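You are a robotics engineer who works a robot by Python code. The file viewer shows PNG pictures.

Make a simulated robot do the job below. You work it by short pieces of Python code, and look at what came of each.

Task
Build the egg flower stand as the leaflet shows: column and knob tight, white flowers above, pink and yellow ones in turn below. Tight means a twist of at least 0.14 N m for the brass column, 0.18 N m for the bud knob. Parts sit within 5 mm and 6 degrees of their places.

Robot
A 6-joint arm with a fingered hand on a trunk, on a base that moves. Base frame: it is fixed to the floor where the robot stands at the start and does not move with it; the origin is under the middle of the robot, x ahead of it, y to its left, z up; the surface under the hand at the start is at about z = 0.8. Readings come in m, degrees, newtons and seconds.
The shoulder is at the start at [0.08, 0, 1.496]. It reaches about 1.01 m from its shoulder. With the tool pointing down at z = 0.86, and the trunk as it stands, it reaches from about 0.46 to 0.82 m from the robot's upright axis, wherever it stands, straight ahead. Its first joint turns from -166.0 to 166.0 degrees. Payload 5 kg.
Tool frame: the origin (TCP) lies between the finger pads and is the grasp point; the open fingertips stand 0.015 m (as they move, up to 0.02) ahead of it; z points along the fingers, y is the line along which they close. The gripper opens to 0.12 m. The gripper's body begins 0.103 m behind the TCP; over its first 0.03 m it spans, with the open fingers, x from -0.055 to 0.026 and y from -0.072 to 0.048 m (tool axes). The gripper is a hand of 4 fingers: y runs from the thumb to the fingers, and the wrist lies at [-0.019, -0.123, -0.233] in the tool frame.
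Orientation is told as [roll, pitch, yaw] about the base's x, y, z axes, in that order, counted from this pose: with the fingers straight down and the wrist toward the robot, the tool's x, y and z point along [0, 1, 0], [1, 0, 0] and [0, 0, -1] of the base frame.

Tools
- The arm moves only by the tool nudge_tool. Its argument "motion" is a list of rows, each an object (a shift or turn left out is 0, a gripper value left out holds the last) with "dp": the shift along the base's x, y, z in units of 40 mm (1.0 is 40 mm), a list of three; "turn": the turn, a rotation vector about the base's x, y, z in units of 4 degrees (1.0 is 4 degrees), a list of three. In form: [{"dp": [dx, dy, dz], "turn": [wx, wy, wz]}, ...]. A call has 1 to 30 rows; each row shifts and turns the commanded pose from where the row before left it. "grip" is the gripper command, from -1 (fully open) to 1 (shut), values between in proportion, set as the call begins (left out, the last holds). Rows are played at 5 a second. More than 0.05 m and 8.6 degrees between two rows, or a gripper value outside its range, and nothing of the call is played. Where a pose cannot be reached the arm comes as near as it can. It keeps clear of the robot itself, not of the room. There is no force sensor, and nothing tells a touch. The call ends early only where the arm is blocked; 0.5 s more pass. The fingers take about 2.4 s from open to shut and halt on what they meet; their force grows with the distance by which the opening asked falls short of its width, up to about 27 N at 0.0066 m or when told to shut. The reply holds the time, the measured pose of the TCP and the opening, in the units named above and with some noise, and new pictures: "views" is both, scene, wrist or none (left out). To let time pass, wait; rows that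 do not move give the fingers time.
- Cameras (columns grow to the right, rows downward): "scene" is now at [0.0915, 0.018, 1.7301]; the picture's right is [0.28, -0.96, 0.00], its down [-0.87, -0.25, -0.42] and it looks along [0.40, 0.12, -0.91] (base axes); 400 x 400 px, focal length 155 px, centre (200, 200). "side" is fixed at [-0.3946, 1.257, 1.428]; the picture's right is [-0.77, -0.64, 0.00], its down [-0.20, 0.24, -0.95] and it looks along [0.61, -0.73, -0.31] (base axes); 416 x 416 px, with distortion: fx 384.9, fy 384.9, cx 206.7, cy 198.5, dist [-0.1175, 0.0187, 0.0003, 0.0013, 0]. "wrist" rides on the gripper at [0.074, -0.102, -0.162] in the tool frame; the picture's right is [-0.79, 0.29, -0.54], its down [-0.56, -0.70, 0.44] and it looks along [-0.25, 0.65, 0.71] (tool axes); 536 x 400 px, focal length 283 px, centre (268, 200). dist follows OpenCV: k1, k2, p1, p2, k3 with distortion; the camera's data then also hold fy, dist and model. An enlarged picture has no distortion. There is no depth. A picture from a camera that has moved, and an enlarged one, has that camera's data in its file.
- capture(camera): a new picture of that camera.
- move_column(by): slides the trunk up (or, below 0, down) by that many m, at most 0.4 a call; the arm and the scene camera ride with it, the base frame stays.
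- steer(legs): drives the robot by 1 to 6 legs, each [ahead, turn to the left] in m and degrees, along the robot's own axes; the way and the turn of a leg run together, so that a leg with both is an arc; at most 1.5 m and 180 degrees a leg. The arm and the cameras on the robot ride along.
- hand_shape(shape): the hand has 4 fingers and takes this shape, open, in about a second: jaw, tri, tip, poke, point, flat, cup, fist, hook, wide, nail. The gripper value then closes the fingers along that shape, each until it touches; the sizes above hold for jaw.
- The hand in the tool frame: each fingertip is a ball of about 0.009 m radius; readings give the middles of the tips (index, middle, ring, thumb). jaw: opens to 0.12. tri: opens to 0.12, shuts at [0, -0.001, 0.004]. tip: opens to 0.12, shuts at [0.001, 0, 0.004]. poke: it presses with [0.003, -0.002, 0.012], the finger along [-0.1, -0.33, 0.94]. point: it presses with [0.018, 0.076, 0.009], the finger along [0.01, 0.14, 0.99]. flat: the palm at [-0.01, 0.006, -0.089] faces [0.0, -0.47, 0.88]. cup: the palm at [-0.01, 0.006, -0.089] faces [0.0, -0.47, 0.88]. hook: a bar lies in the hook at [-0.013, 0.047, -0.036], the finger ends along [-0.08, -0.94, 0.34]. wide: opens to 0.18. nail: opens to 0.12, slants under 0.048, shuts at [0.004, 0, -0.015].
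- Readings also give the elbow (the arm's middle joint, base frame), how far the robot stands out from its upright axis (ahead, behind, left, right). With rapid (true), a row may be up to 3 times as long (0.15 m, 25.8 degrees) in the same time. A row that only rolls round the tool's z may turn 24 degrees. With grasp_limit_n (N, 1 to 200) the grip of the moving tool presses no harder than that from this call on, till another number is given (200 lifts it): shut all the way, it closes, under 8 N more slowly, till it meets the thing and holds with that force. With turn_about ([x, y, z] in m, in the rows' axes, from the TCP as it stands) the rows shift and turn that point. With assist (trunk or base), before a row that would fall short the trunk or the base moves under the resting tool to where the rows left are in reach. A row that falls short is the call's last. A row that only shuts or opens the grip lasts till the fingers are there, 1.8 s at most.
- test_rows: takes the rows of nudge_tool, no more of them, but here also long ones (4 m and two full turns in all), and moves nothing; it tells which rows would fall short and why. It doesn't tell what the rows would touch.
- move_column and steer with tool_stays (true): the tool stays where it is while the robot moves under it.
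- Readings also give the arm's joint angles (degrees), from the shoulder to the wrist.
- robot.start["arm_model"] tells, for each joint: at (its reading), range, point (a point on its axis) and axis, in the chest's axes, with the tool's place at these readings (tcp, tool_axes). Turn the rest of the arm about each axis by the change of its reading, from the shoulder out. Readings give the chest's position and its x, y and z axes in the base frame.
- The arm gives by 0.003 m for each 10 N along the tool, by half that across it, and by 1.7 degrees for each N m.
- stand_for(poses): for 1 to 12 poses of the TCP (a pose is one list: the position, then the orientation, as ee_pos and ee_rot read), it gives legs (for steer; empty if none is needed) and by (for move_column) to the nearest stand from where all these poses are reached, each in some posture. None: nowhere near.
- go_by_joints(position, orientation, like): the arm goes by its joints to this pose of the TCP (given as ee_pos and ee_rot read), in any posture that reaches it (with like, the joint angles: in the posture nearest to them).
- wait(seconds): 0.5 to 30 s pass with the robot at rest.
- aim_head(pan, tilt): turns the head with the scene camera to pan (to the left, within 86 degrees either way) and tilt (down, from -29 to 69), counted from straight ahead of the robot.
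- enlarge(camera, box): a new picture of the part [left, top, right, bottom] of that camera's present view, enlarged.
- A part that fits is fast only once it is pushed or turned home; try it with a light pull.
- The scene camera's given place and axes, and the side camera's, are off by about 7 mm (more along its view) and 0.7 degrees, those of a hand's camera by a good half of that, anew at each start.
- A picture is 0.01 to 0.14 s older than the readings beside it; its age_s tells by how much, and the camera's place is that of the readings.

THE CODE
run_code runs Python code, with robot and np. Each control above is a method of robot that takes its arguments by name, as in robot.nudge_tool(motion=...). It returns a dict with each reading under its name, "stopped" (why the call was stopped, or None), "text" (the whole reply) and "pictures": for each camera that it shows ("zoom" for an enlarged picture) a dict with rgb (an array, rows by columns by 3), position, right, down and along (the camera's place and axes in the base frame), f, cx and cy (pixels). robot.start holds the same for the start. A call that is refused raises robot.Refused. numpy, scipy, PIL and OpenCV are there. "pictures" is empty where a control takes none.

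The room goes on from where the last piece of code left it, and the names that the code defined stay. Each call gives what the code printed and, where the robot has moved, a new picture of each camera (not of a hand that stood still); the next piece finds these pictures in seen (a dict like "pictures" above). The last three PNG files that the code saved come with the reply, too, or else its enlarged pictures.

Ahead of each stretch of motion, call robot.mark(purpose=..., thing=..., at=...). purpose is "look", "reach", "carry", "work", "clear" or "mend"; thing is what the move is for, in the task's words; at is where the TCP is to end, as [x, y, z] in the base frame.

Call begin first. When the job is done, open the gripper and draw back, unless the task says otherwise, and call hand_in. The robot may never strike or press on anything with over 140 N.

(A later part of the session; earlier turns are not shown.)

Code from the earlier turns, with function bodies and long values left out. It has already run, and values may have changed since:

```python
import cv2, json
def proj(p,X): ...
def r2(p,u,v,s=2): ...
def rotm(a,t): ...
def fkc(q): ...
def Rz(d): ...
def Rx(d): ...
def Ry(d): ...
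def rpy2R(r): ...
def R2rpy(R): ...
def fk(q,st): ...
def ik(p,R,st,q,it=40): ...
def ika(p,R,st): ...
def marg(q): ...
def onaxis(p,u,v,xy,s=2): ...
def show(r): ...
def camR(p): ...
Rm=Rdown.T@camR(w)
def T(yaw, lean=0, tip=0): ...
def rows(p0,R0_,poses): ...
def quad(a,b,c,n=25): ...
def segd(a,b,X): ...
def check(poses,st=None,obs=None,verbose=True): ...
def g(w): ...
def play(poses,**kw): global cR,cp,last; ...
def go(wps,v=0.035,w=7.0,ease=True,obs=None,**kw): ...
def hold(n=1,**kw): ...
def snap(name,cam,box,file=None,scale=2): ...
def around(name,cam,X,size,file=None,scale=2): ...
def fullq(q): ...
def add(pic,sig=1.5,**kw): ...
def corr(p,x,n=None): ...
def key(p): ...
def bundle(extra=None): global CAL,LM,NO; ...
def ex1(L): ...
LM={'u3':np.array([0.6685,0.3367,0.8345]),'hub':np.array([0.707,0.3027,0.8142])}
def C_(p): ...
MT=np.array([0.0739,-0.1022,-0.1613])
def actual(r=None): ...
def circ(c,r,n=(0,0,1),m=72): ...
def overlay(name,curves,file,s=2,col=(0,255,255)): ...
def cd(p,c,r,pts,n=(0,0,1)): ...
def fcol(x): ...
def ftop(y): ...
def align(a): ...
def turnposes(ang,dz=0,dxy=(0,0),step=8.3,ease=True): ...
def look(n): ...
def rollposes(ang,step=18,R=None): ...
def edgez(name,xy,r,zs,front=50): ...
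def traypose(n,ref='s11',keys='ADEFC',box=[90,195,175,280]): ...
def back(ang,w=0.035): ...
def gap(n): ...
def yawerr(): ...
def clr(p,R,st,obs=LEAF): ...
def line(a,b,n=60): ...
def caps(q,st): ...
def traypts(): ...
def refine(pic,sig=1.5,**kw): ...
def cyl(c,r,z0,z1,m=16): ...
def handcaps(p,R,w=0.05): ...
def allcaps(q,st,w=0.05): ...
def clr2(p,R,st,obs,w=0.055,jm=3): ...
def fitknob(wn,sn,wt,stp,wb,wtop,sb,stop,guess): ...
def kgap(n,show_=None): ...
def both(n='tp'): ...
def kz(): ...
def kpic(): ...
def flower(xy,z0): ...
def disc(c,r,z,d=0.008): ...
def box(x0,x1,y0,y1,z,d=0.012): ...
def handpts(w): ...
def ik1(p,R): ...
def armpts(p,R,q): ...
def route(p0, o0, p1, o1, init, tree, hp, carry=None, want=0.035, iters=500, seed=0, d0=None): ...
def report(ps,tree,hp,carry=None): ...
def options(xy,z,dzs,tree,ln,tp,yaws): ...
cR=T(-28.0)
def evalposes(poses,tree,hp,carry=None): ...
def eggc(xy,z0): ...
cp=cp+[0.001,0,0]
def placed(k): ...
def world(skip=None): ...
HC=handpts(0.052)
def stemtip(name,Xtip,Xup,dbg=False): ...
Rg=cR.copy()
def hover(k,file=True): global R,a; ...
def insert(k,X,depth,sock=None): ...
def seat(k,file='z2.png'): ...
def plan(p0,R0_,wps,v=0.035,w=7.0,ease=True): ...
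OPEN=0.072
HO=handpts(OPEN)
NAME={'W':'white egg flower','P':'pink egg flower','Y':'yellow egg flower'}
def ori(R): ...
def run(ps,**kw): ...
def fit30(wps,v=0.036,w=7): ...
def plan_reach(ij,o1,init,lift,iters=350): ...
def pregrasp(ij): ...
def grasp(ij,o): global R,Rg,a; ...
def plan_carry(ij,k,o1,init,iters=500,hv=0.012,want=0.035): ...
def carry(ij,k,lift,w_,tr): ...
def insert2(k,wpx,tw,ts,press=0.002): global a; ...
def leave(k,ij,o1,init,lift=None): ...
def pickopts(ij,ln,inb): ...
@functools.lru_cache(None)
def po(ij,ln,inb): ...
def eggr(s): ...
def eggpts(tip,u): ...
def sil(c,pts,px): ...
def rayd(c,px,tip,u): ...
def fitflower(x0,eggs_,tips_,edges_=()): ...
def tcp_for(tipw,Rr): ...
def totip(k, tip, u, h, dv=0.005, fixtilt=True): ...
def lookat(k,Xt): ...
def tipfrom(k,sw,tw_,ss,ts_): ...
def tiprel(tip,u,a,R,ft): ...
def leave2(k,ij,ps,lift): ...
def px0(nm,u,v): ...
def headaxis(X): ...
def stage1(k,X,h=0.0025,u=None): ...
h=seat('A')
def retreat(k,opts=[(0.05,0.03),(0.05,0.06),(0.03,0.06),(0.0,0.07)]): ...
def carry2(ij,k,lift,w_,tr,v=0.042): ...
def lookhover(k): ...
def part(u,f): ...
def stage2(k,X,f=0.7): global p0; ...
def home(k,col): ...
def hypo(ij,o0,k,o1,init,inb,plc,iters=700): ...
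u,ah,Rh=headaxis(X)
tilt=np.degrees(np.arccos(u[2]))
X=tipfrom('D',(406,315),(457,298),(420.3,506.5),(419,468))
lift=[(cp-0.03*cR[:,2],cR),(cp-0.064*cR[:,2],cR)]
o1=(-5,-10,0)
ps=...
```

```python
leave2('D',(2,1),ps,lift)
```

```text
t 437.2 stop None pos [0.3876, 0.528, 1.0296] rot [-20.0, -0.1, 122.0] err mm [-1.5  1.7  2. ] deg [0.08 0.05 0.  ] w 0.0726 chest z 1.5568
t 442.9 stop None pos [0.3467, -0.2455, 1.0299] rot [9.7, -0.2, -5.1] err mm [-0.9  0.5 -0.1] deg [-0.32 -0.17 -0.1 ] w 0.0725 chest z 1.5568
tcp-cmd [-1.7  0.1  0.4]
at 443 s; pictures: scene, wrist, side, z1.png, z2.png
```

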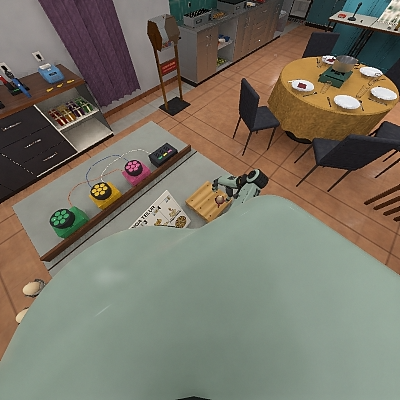

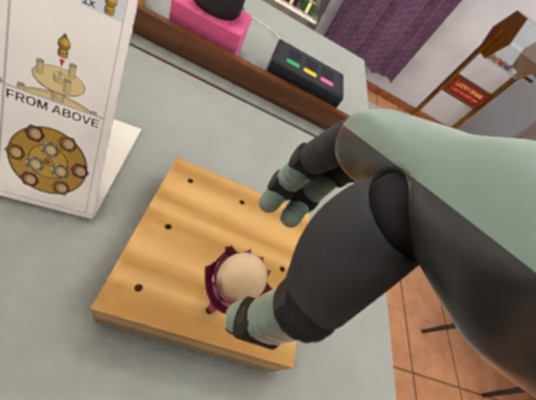

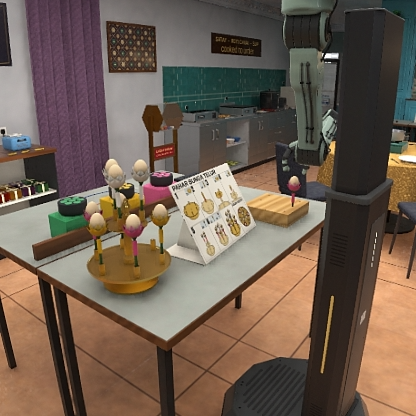

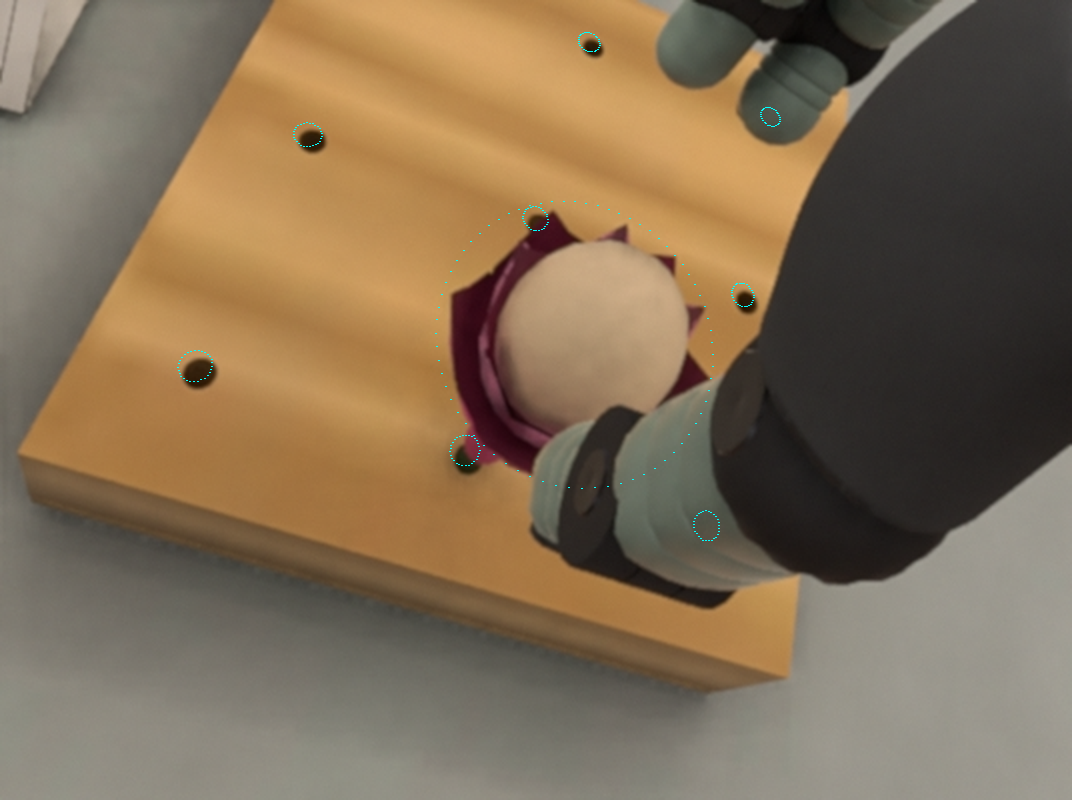

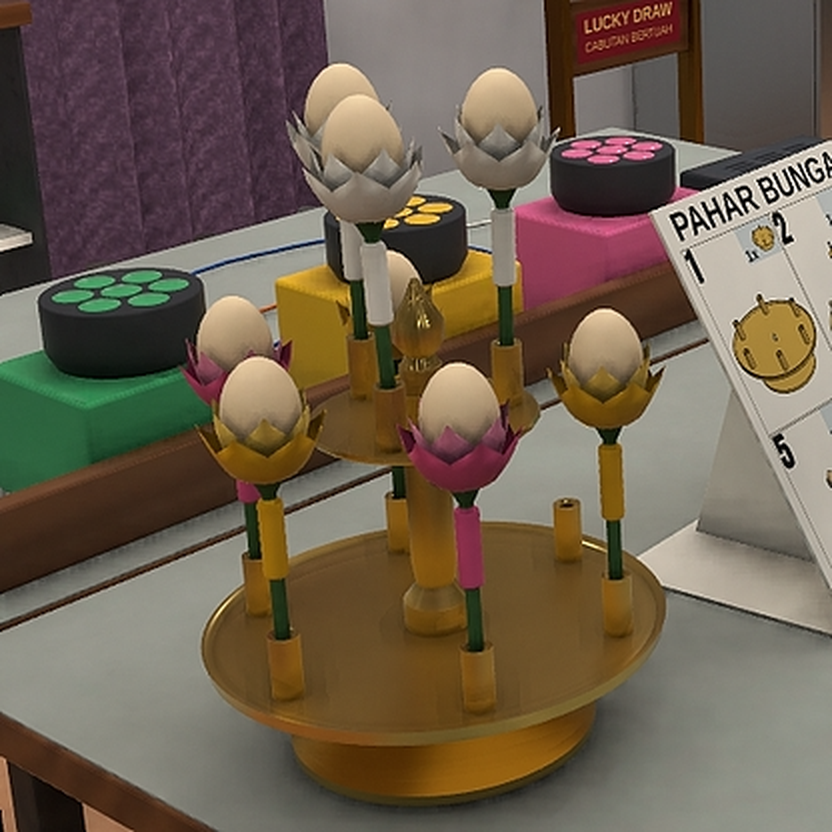

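```python
grasp((2,1),o1)
cand=[]
for init in ([[0.48,-0.19,1.10,-5],[0.635,-0.04,1.14,-5],[0.61,0.30,1.13,-5],[0.54,0.43,1.11,-5]],[[0.42,-0.16,1.17,-5],[0.53,0.05,1.25,-5],[0.58,0.33,1.22,-5],[0.52,0.43,1.13,-5]]):
    lift,w_,tr=plan_carry((2,1),'C',(-5,-10,0),init,iters=1000,want=0.04,hv=0.009)
    ps=plan(lift[-1][0],lift[-1][1],w_,0.040,7.5);report(ps,tr,HC,Rg);cand.append((lift,w_,tr));print(np.array([p for p,_ in ps])[-9:].round(3))
```

```text
n 5 clear (np.float64(0.207), 4, 'fing') margin 13.4 last q [ 78.  17.  82.  38. -95. -65.]
t 444.3 stop None pos [0.3458, -0.2463, 0.9694] rot [9.6, -0.2, -5.1] err mm [-1.8  0.4  1.5] deg [-0.42 -0.16 -0.1 ] w 0.0725 chest z 1.5568
t 445.6 stop None pos [0.346, -0.2463, 0.9695] rot [9.6, -0.3, -5.1] err mm [-1.6  0.4  1.6] deg [-0.42 -0.26 -0.1 ] w 0.0535 chest z 1.5568
t 446.4 stop None pos [0.346, -0.2463, 0.9696] rot [9.6, -0.3, -5.1] err mm [-1.6  0.4  1.7] deg [-0.42 -0.26 -0.1 ] w 0.0509 chest z 1.5568
tcp-cmd [-2.   0.6  1.2] [[0.0123, 0.0328, 0.005], [-0.0113, 0.0332, 0.0054], [-0.0326, -0.0071, -0.0748], [-0.0001, -0.0373, 0.003]]
[[ 0.4366 -0.191   1.0701 -5.    ]
 [ 0.6284 -0.0166  1.1425 -4.7423]
 [ 0.6007  0.1914  1.1412 -5.    ]
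 [ 0.54    0.43    1.11   -5.    ]]
rows 25 min clear 0.008 flower at 24 joint margin 12.0 at 0 
  [16 29 41 53 66 77 55 42 39 50 45 47 50 51 52 53 54 53 46 45 38 44 35 11  7]
[[0.591 0.245 1.139]
 [0.584 0.284 1.136]
 [0.577 0.323 1.131]
 [0.567 0.361 1.126]
 [0.555 0.398 1.118]
 [0.539 0.432 1.109]
 [0.513 0.458 1.094]
 [0.492 0.472 1.082]
 [0.483 0.478 1.076]]
[[ 0.4646 -0.1993  1.0755 -6.3849]
 [ 0.6281 -0.0122  1.1352 -6.7739]
 [ 0.5812  0.2792  1.1432 -6.1546]
 [ 0.5433  0.4078  1.1222 -5.7162]]
rows 25 min clear 0.008 flower at 24 joint margin 12.5 at 0 
  [15 28 40 52 63 74 62 44 40 48 43 47 50 52 52 52 52 50 44 43 38 41 36 11  7]
[[0.589 0.242 1.143]
 [0.581 0.281 1.143]
 [0.572 0.32  1.141]
 [0.562 0.358 1.135]
 [0.549 0.394 1.126]
 [0.532 0.428 1.114]
 [0.509 0.455 1.097]
 [0.491 0.471 1.083]
 [0.483 0.478 1.076]]
at 446 s; pictures: scene, wrist, side, z1.png
```

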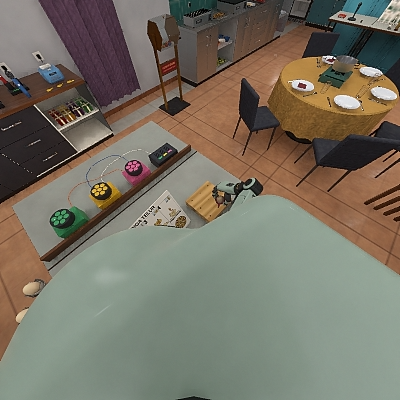

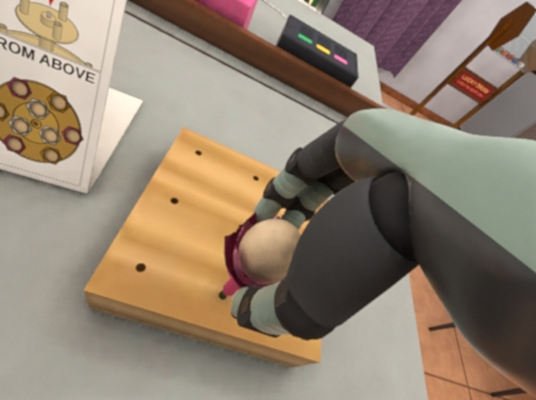

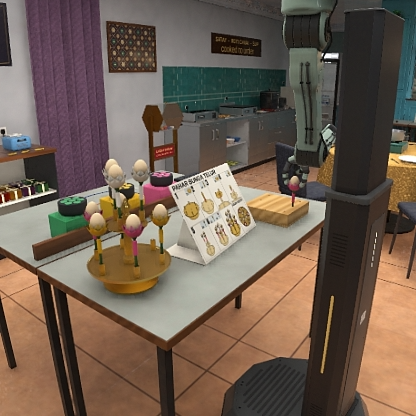

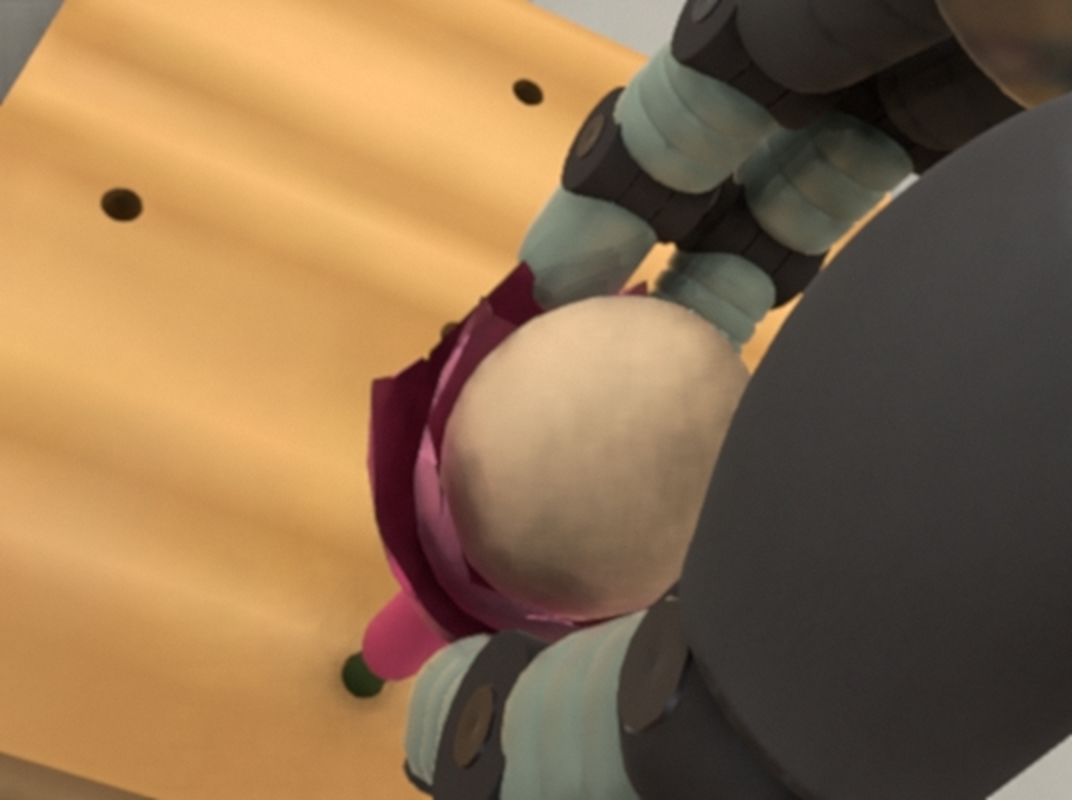

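```python
carry2((2,1),'C',*cand[0],v=0.038)
```

```text
rows 27 min clear 0.008 flower at 26 joint margin 12.0 at 0 
  [15 27 39 50 61 72 66 48 41 40 52 44 47 49 51 52 53 53 53 53 46 43 38 46 32 10  7]
t 447.8 stop None pos [0.3472, -0.2459, 1.0345] rot [9.7, 0.1, -5.2] err mm [-0.4  0.8  0.6] deg [-0.29  0.13 -0.2 ] w 0.0513 chest z 1.5568
t 453.7 stop None pos [0.4826, 0.4773, 1.0769] rot [9.7, 0.0, -4.9] err mm [-0.7 -0.3  0.6] deg [-0.3   0.03  0.1 ] w 0.0494 chest z 1.5568
t 454.0 stop None pos [0.4827, 0.4781, 1.0769] rot [9.8, 0.1, -4.8] err mm [-0.6  0.5  0.6] deg [-0.19  0.12  0.2 ] w 0.0494 chest z 1.5568
[[0.0123, 0.0328, 0.005], [-0.0117, 0.0324, 0.005], [-0.0329, -0.0046, -0.0778], [0.0003, -0.0368, 0.0041]]
wh socket [485.4 373.6] tip [523.2 350.1]
sh socket [417.7 533. ] tip [421. 447.]
at 454 s; pictures: scene, wrist, side, z1.png, z2.png
```

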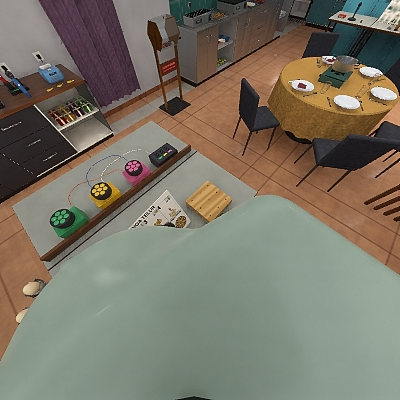

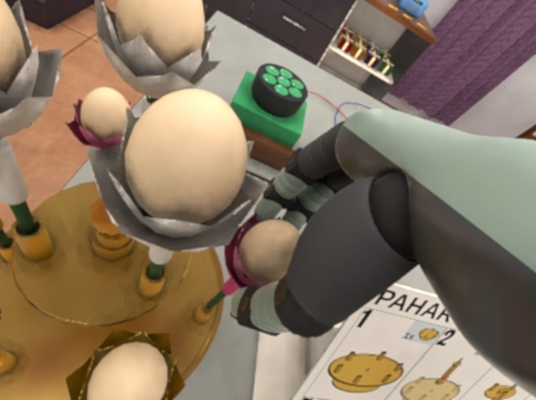

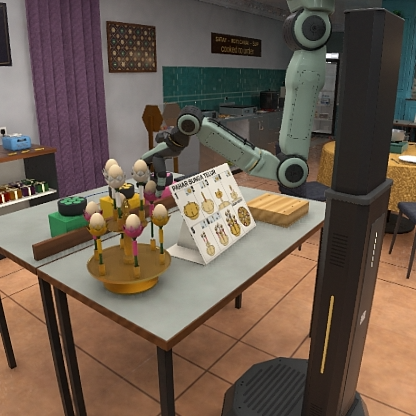

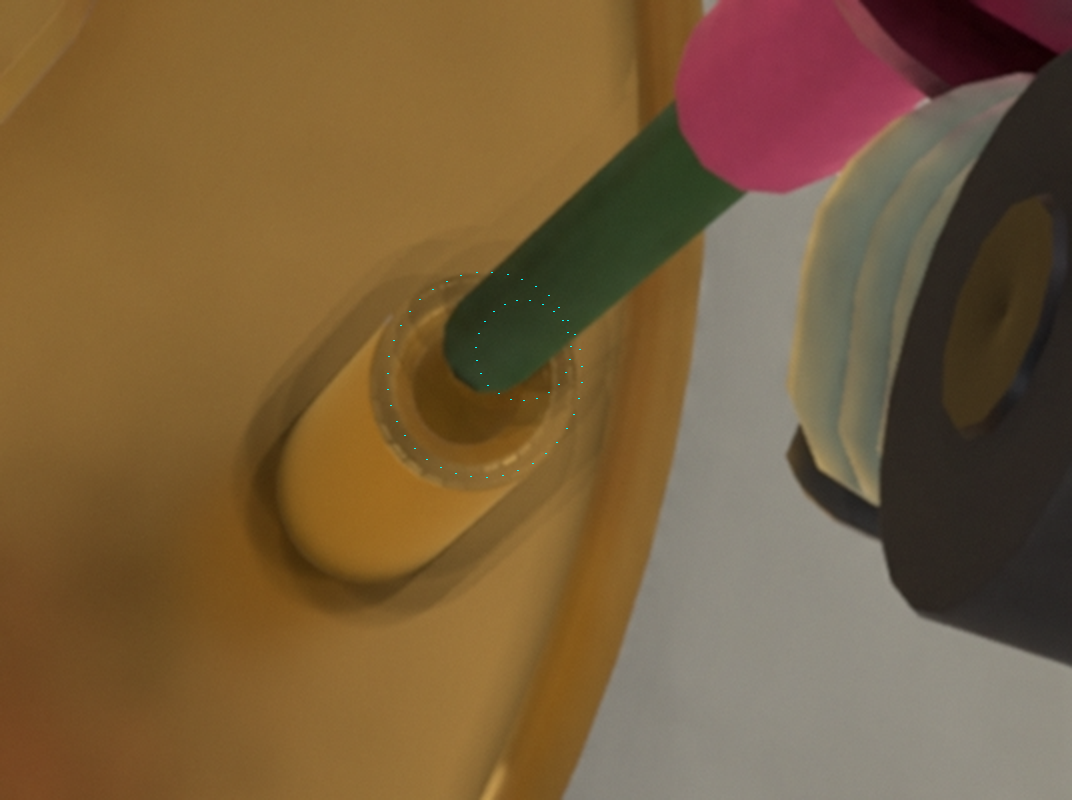

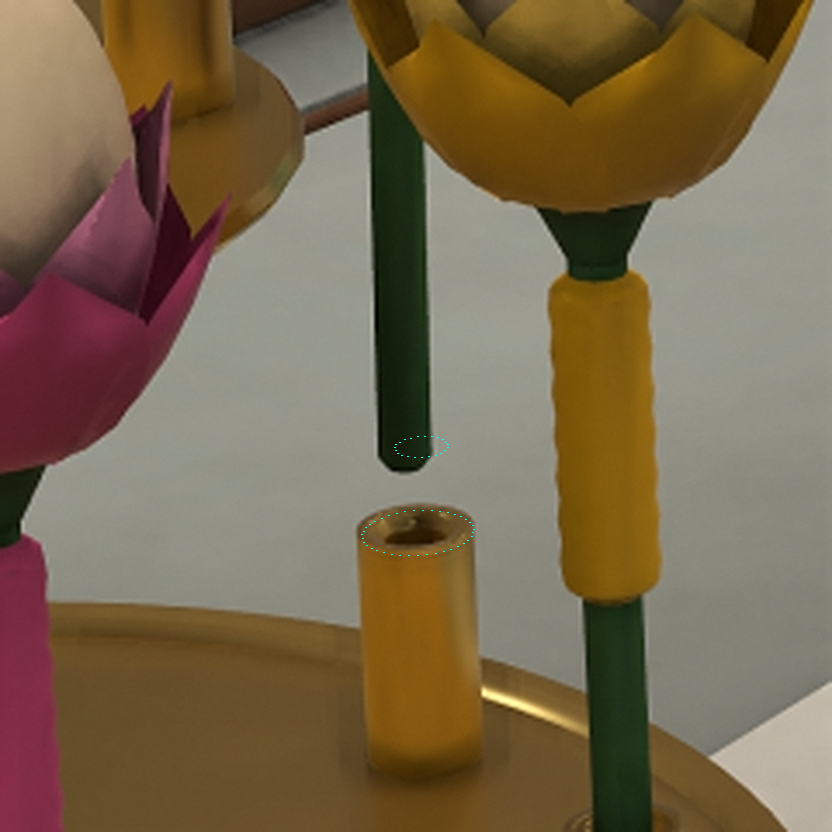

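```python
X=tipfrom('C',(473.5,382),(496,337),(416,530.5),(405,453))
u,ah,Rh=headaxis(X);tilt=np.degrees(np.arccos(u[2]))
stage1('C',X,h=0.002,u=part(u,0.0 if tilt<1.3 else 1.0))
```

```text
refine [ 0.0006 -0.0003  0.0003  0.0358  0.0509 -0.0121] [ 0. -0.]
refine [ 0.     -0.0001  0.      0.0172  0.0053  0.0018] [ 0. -0.]
tip-socket [-0.01  1.42 10.34] [0.0, 0.0]
tip in tool [-24.7   1.  158.1] grip along 156.0 tilt [-0.83 -0.51] tcp(pic)-cmd [-1.  -0.1  1.2]
tip in tool [-24.7   1.  158.1] grip along 156.0 tilt [-0.83 -0.51] tcp(pic)-cmd [-1.  -0.1  1.2]
t 455.0 stop None pos [0.4832, 0.476, 1.0681] rot [9.8, 0.1, -4.8] err mm [ 0.2  0.4 -0.3] deg [-0.19  0.12  0.2 ] w 0.0494 chest z 1.5568
[[0.0123, 0.0328, 0.005], [-0.0117, 0.0324, 0.005], [-0.0329, -0.0046, -0.0778], [0.0003, -0.0368, 0.0041]]
wh socket [496.8 354. ] tip [512.4 338.2]
sh socket [414.9 527.4] tip [413.4 496.9]
at 455 s; pictures: scene, wrist, side, z1.png, z2.png
```

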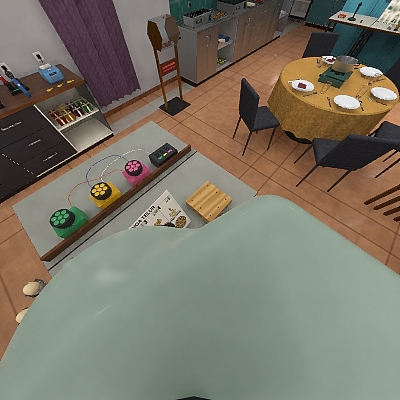

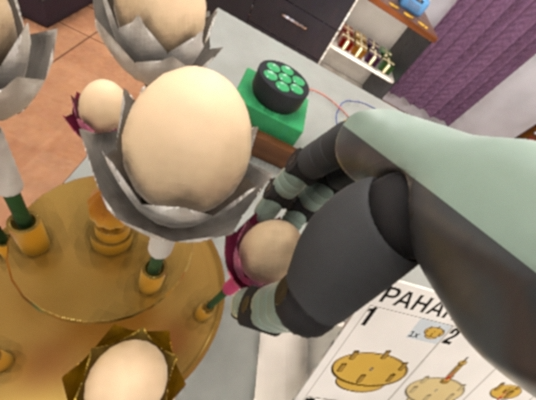

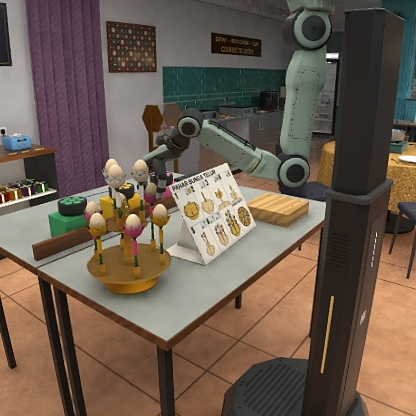

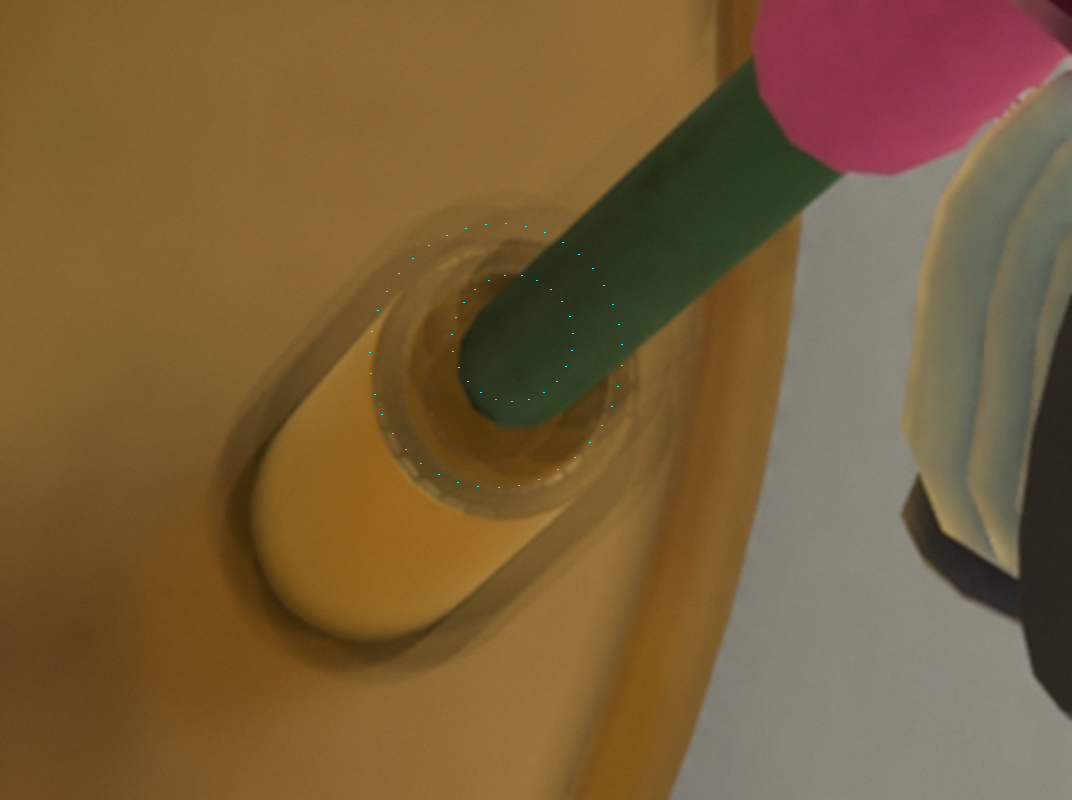

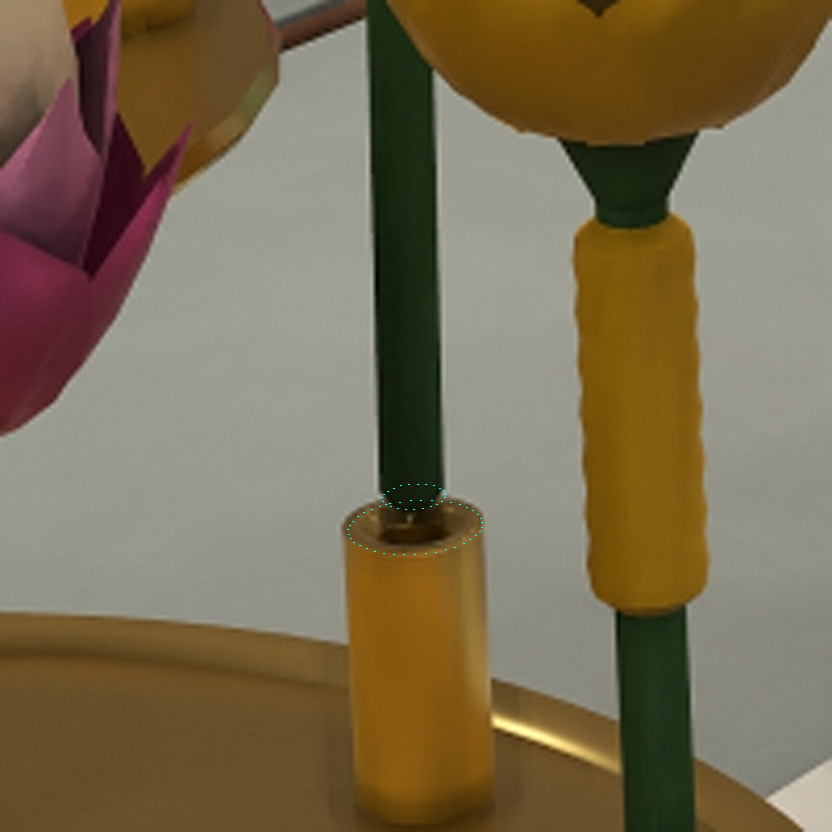

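```python
X=tipfrom('C',(505.5,379),(524,359),(414,526),(413,490))
stage2('C',X)
```

```text
refine [-0.0004 -0.0009  0.0003  0.0827 -0.0286  0.0282] [-0.  -0.1]
refine [ 0.     -0.      0.      0.0106  0.0095  0.0005] [ 0. -0.]
tip-socket [ 0.01 -0.03  2.38] [0.0001, 0.0001]
t 456.5 stop None pos [0.4823, 0.4767, 1.061] rot [9.8, 0.0, -4.8] err mm [-0.7  1.   0.5] deg [-0.2   0.02  0.2 ] w 0.0494 chest z 1.5568
[[0.0123, 0.0328, 0.005], [-0.0117, 0.0324, 0.005], [-0.0329, -0.0046, -0.0778], [0.0003, -0.0368, 0.0041]]
wh socket [484.1 345.4] tip [484.1 345.4]
sh socket [414. 526.] tip [414. 526.]
at 456 s; pictures: scene, wrist, side, z1.png, z2.png
```

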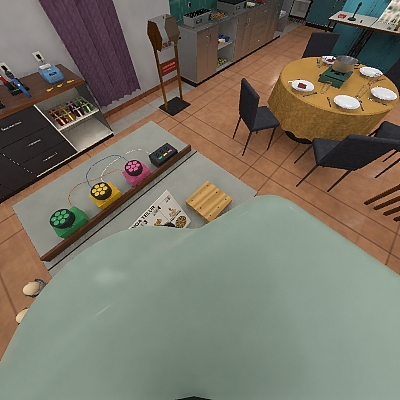

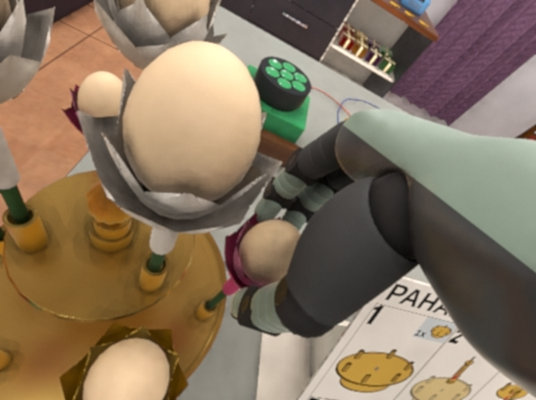

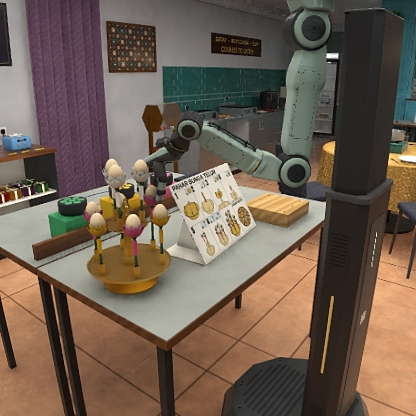

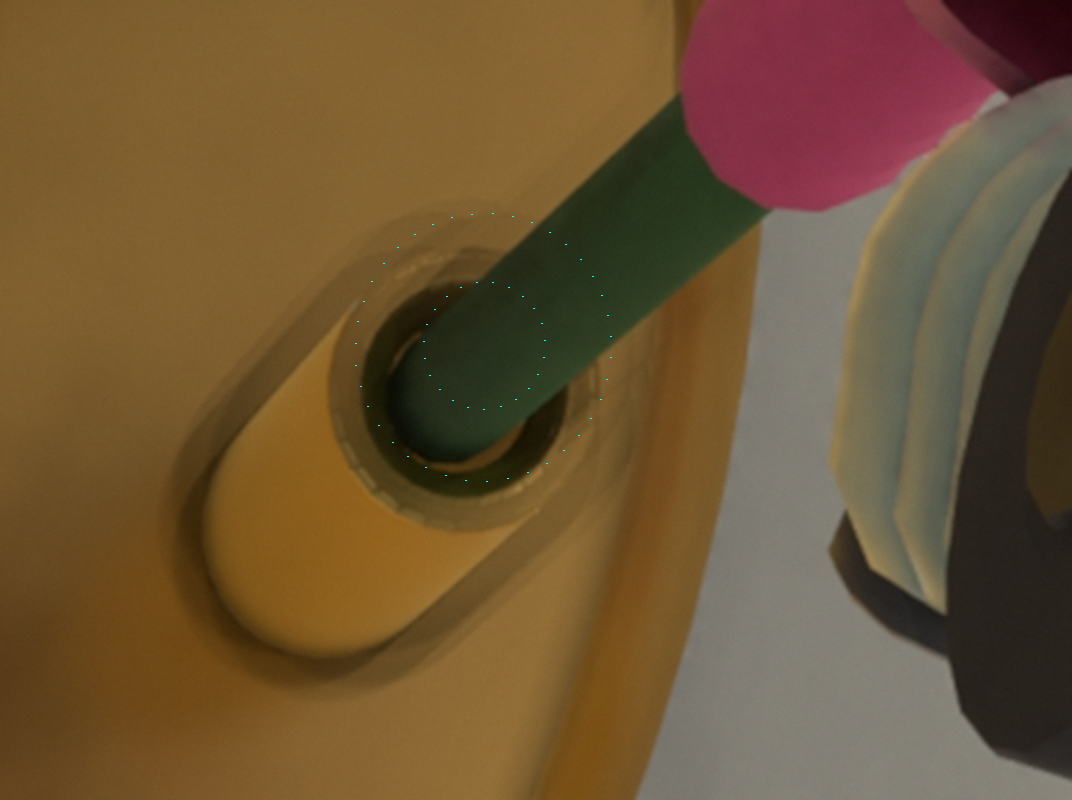

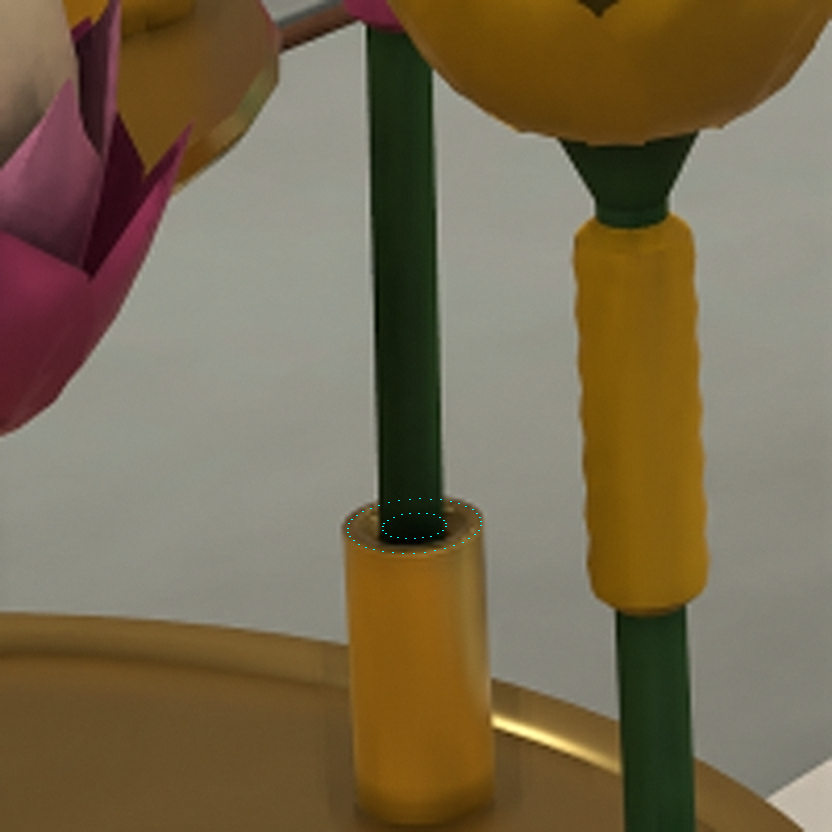

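```python
home('C','P')
tr=world()
lift=[(cp-0.03*cR[:,2],cR),(cp-0.064*cR[:,2],cR)]
pend=np.array([0.56,0.33,1.24]);Rend=T(25,-10,0)
ps=fit30(lift+[(np.array([0.51,0.42,1.16]),T(5,-10,0)),(pend,Rend)],0.03,6);d,m=report(ps,tr,HO)
print(robot.test_rows(motion=rows(cp,cR,ps))['text'])
c={'position':pend+Rend@MT};Rcam=Rend@Rm
for k in 'ABCDEF':
    v=Rcam.T@(LM[k]-c['position']);print(k,(v[:2]/v[2]*283+[268,200]).round(0))
```

```text
t 457.9 stop None pos [0.4842, 0.4753, 1.0309] rot [9.8, 0.0, -4.8] err mm [ 1.2 -0.4  1.1] deg [-0.2   0.02  0.2 ] w 0.0494 chest z 1.5568
tcp-cmd [ 0.7 -0.   0.5] tcp above socket 0.1232 [[0.0123, 0.0328, 0.005], [-0.0117, 0.0324, 0.005], [-0.0329, -0.0046, -0.0778], [0.0003, -0.0368, 0.0041]]
sleeve above socket 0.03299999999999995 -> depth 0.0375
rows 11 min clear 0.004 m1 at 0 joint margin -2.3 at 10 
  [  4  21  39  55  71  91 100 100 100 100 100]
would fall short: row 10 (row 10: joint 5 at its end (1 is at the shoulder); short by 0.009 m and 1.0 degrees; no clear posture reaches the last pose from here; it does with the base -0.1 m ahead and 0.0 to the left; it does with the tool turned by [14.0, 6.0, 0.0] degrees about the base axes; with assist the robot looks for a place from which the rows are in reach)
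fingertips at the last pose, as now bent (base frame): [[0.584, 0.356, 1.238], [0.594, 0.335, 1.234], [0.574, 0.287, 1.313], [0.525, 0.316, 1.237]]
A [ 81. 194.]
B [118. 237.]
C [ 82. 297.]
D [-15. 315.]
E [-59. 255.]
F [  0. 197.]
at 458 s; pictures: scene, wrist, side, z2.png
```

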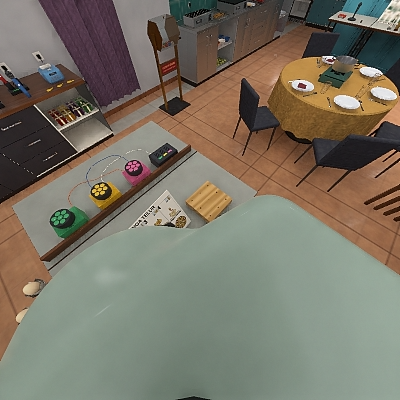

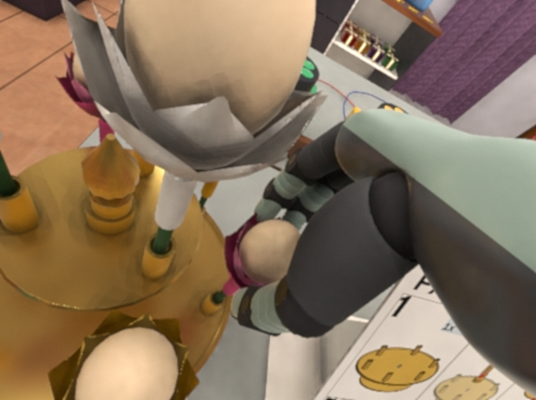

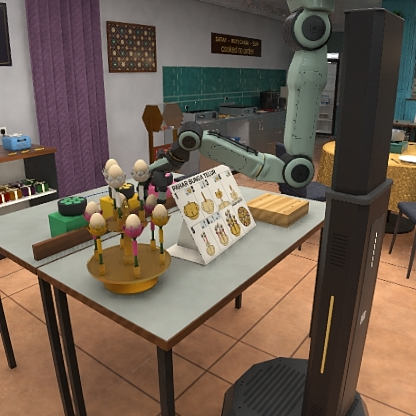

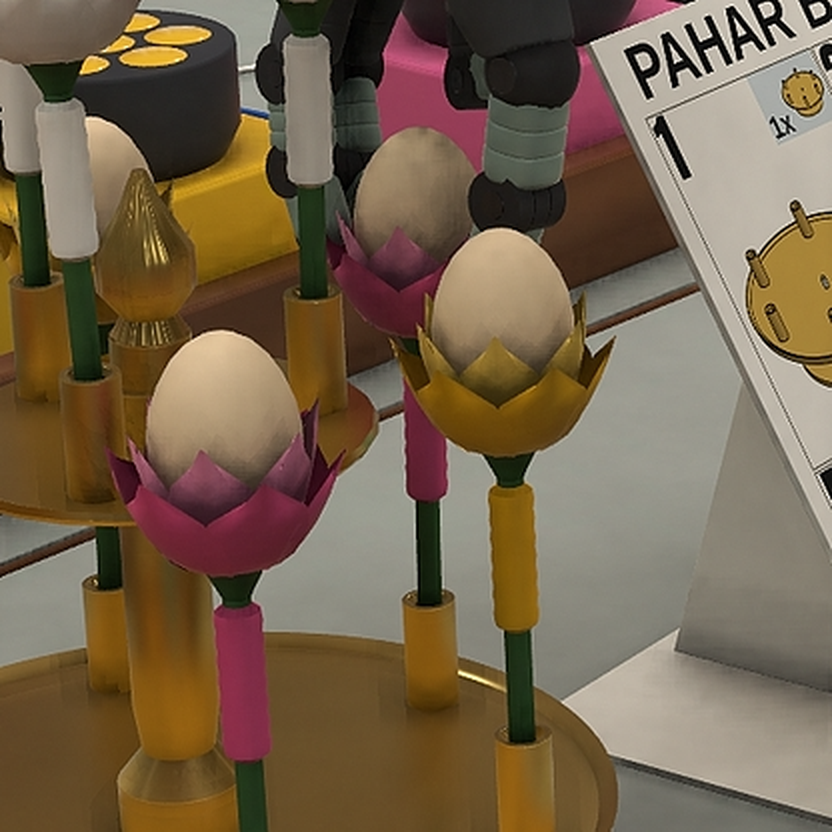

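```python
for pend,oe in [([0.60,0.30,1.20],(55,0,0)),([0.60,0.28,1.22],(60,5,0)),([0.58,0.28,1.20],(50,0,0)),([0.62,0.28,1.20],(65,0,0))]:
    pend=np.array(pend);Rend=T(*oe)
    ps=fit30(lift+[(np.array([0.525,0.41,1.15]),T(15,-7,0)),(pend,Rend)],0.03,6);d,m=report(ps,tr,HO)
    Rcam=Rend@Rm;print([(k,tuple((((lambda v:v[:2]/v[2])(Rcam.T@(LM[k]+[0,0,0.05]-pend-Rend@MT)))*283+[268,200]).astype(int).tolist())) for k in 'ABCDEF'])
```

```text
rows 14 min clear 0.004 m1 at 0 joint margin 0.7 at 13 
  [  4  21  39  56  75  79  82  90  99 100 100 100 100 100]
[('A', (134, 108)), ('B', (139, 160)), ('C', (68, 187)), ('D', (-24, 144)), ('E', (-14, 79)), ('F', (68, 70))]
rows 15 min clear 0.004 m1 at 0 joint margin -2.4 at 14 
  [  4  21  39  56  74  79  83  93 100 100 100 100 100 100 100]
[('A', (141, 96)), ('B', (140, 145)), ('C', (69, 161)), ('D', (-13, 109)), ('E', (3, 49)), ('F', (84, 51))]
rows 13 min clear 0.004 m1 at 0 joint margin -0.3 at 12 
  [  4  22  40  56  75  79  83  93 100 100 100 100 100]
[('A', (126, 98)), ('B', (137, 150)), ('C', (71, 180)), ('D', (-25, 143)), ('E', (-25, 76)), ('F', (57, 62))]
rows 16 min clear 0.004 m1 at 0 joint margin -1.6 at 15 
  [  4  21  38  55  73  80  80  86  94 100 100 100 100 100 100 100]
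[('A', (159, 104)), ('B', (155, 150)), ('C', (84, 163)), ('D', (11, 113)), ('E', (33, 61)), ('F', (107, 64))]
at 458 s; pictures: none, as the robot has not moved
```

```python
best=[]
for x in (0.58,0.62,0.66):
  for y in (0.28,0.33):
    for z in (1.16,1.19):
      for yaw in (30,45,60):
        for ln in (-10,0,10):
            pend=np.array([x,y,z]);Rend=T(yaw,ln,0);d,m,_=evalposes([(pend,Rend)],tr,HO)
            Rcam=Rend@Rm;uv=np.array([(lambda v:v[:2]/v[2])(Rcam.T@(LM[k]+[0,0,0.05]-pend-Rend@MT))*283+[268,200] for k in 'ABCDEF'])
            if m[0]>7 and d[0]>0.08: best.append((int(uv.min()),x,y,z,yaw,ln,int(m[0]),int(d[0]*1000)))
best.sort(reverse=True);print(best[:10])
```

```text
[(-10, 0.58, 0.28, 1.16, 60, 10, 7, 85), (-24, 0.58, 0.33, 1.16, 60, 10, 9, 88), (-36, 0.62, 0.33, 1.16, 60, 0, 7, 100), (-37, 0.66, 0.33, 1.16, 60, -10, 7, 100), (-66, 0.62, 0.28, 1.16, 60, 10, 9, 100), (-67, 0.62, 0.33, 1.16, 45, -10, 9, 100), (-70, 0.58, 0.33, 1.16, 45, 0, 9, 85), (-73, 0.66, 0.28, 1.16, 60, 0, 7, 100), (-80, 0.62, 0.33, 1.19, 60, 10, 7, 100), (-85, 0.62, 0.33, 1.16, 60, 10, 11, 100)]
at 458 s; pictures: none, as the robot has not moved
```

```python
pend=np.array([0.62,0.31,1.17]);Rend=T(55,2,0)
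ps=fit30(lift+[(np.array([0.53,0.41,1.14]),T(15,-7,0)),(pend,Rend)],0.03,6);d,m=report(ps,tr,HO);assert m>3
robot.mark(purpose='clear',thing=NAME['P'],at=[float(x) for x in pend])
r=hold(1,grip=g(OPEN));assert r['gripper_width']>0.066
r=run(ps)
around('fs','side',np.r_[0.4788,0.5852,1.0],150,'z2.png');around('fw','wrist',np.r_[0.50,0.56,1.02],260,'z1.png')
```

```text
rows 14 min clear 0.004 m1 at 0 joint margin 7.1 at 13 
  [  4  21  39  53  70  69  68  73  80  88  96 100 100 100]
t 459.5 stop None pos [0.4842, 0.4754, 1.0313] rot [9.8, 0.0, -4.8] err mm [ 1.2 -0.3  1.5] deg [-0.2   0.02  0.2 ] w 0.0734 chest z 1.5568
t 462.7 stop None pos [0.6187, 0.3118, 1.1726] rot [-2.1, 0.1, 54.8] err mm [-1.3  1.8  2.6] deg [-0.14 -0.02 -0.2 ] w 0.0735 chest z 1.5568
at 463 s; pictures: scene, wrist, side, z2.png, z1.png
```

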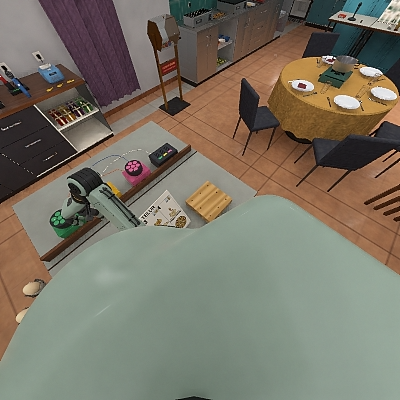

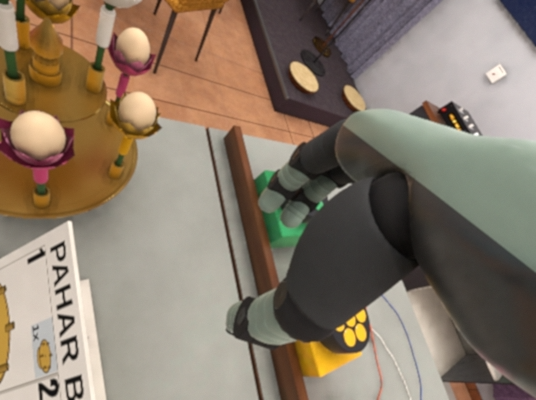

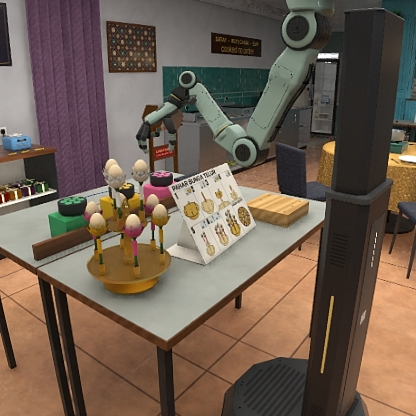

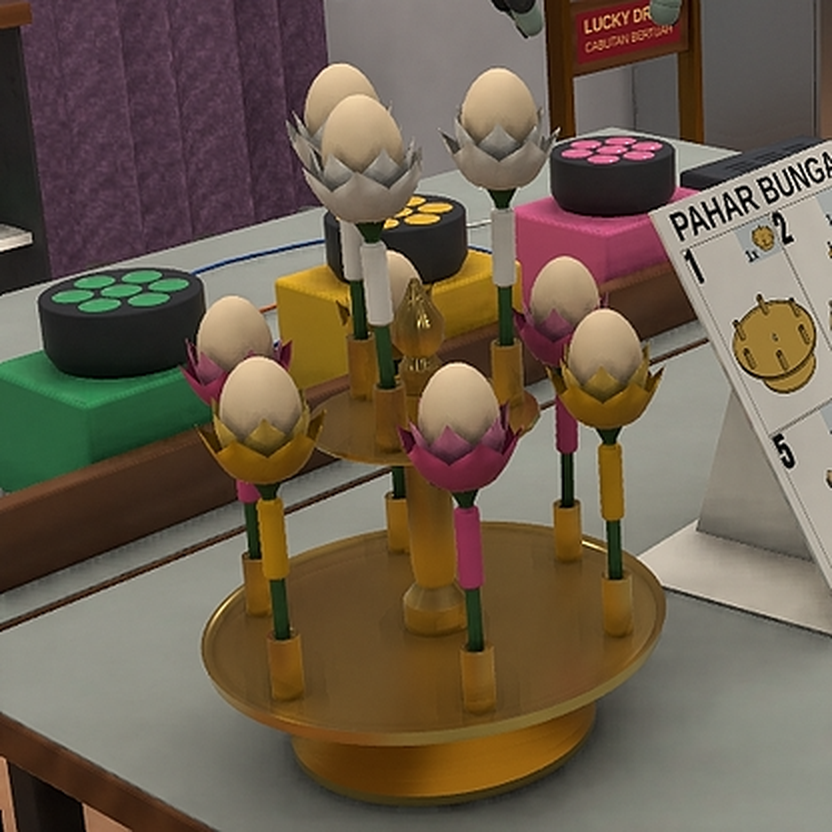

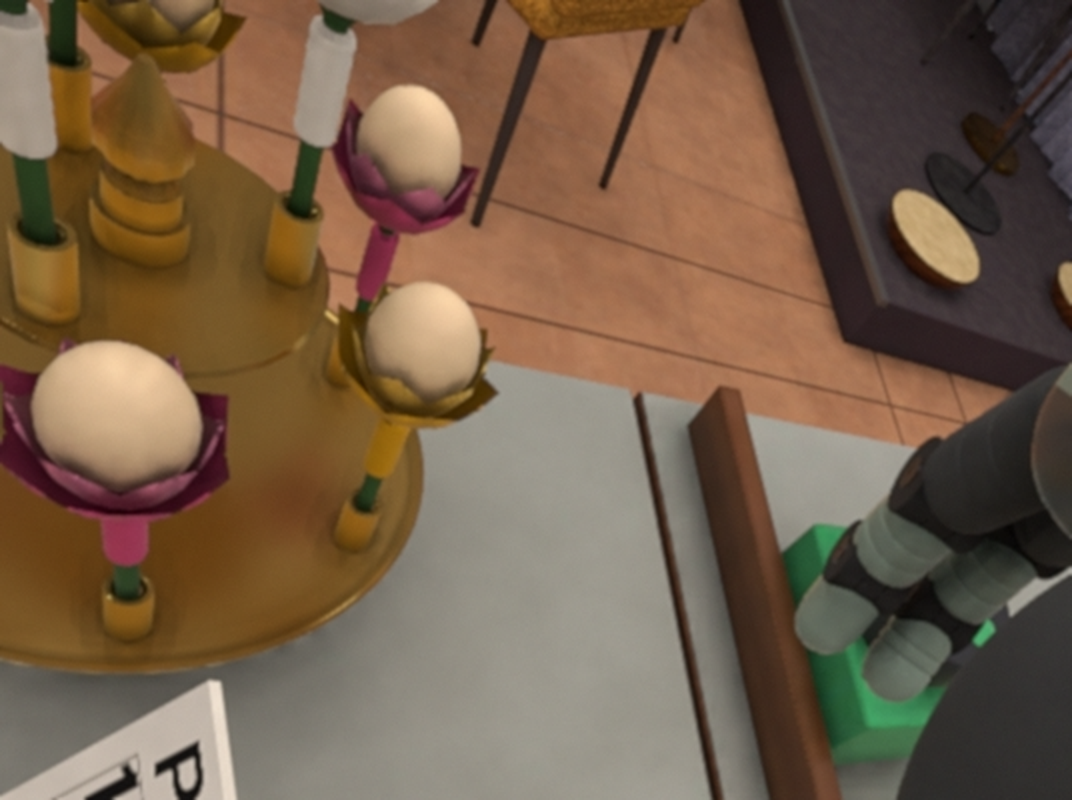

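```python
def outline(c,k):
    E=eggpts(LM[k]-[0,0,0.0375],np.array([0,0,1.]));uv=(proj(c,E)*2).astype(np.float32);i=cv2.convexHull(uv,returnPoints=False)[:,0];return E[i]
ks=['U0','U1','U2']+list('ABCDEF')
around('f1','side',np.r_[0.4788,0.5852,1.07],100)
overlay('f1',[outline(C_('f1'),k) for k in ks]+[circ(LM[k]+[0,0,0.033],0.0065,m=20) for k in ks],'z2.png')
around('f2','wrist',np.r_[0.545,0.535,0.99],150)
overlay('f2',[outline(C_('f2'),k) for k in 'ABC']+[circ(LM[k]+[0,0,0.033],0.0065,m=20) for k in ks]+[circ(LM[k],0.008,m=20) for k in ks],'z1.png')
print({k:None if (h:=seat(k,'z3.png')) is None else round(h,4) for k in ['C','D','E','F']})
```

```text
tcp-cmd [-1.7  1.7  2.8] tcp above socket 0.2656 [[0.0124, 0.0448, 0.0047], [-0.0108, 0.0452, 0.0052], [-0.0332, -0.0079, -0.0643], [0.0004, -0.0456, 0.0032]]
sleeve above socket 0.03239999999999995 -> depth 0.0381
tcp-cmd [-1.7  1.7  2.8] tcp above socket 0.2656 [[0.0124, 0.0448, 0.0047], [-0.0108, 0.0452, 0.0052], [-0.0332, -0.0079, -0.0643], [0.0004, -0.0456, 0.0032]]
sleeve above socket 0.032799999999999954 -> depth 0.0377
tcp-cmd [-1.7  1.7  2.8] tcp above socket 0.2656 [[0.0124, 0.0448, 0.0047], [-0.0108, 0.0452, 0.0052], [-0.0332, -0.0079, -0.0643], [0.0004, -0.0456, 0.0032]]
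sleeve above socket 0.03239999999999995 -> depth 0.0381
tcp-cmd [-1.7  1.7  2.8] tcp above socket 0.2654 [[0.0124, 0.0448, 0.0047], [-0.0108, 0.0452, 0.0052], [-0.0332, -0.0079, -0.0643], [0.0004, -0.0456, 0.0032]]
sleeve above socket 0.03179999999999995 -> depth 0.0387
{'C': np.float64(0.0324), 'D': np.float64(0.0328), 'E': np.float64(0.0324), 'F': np.float64(0.0318)}
at 463 s; pictures: z2.png, z1.png, z3.png
```

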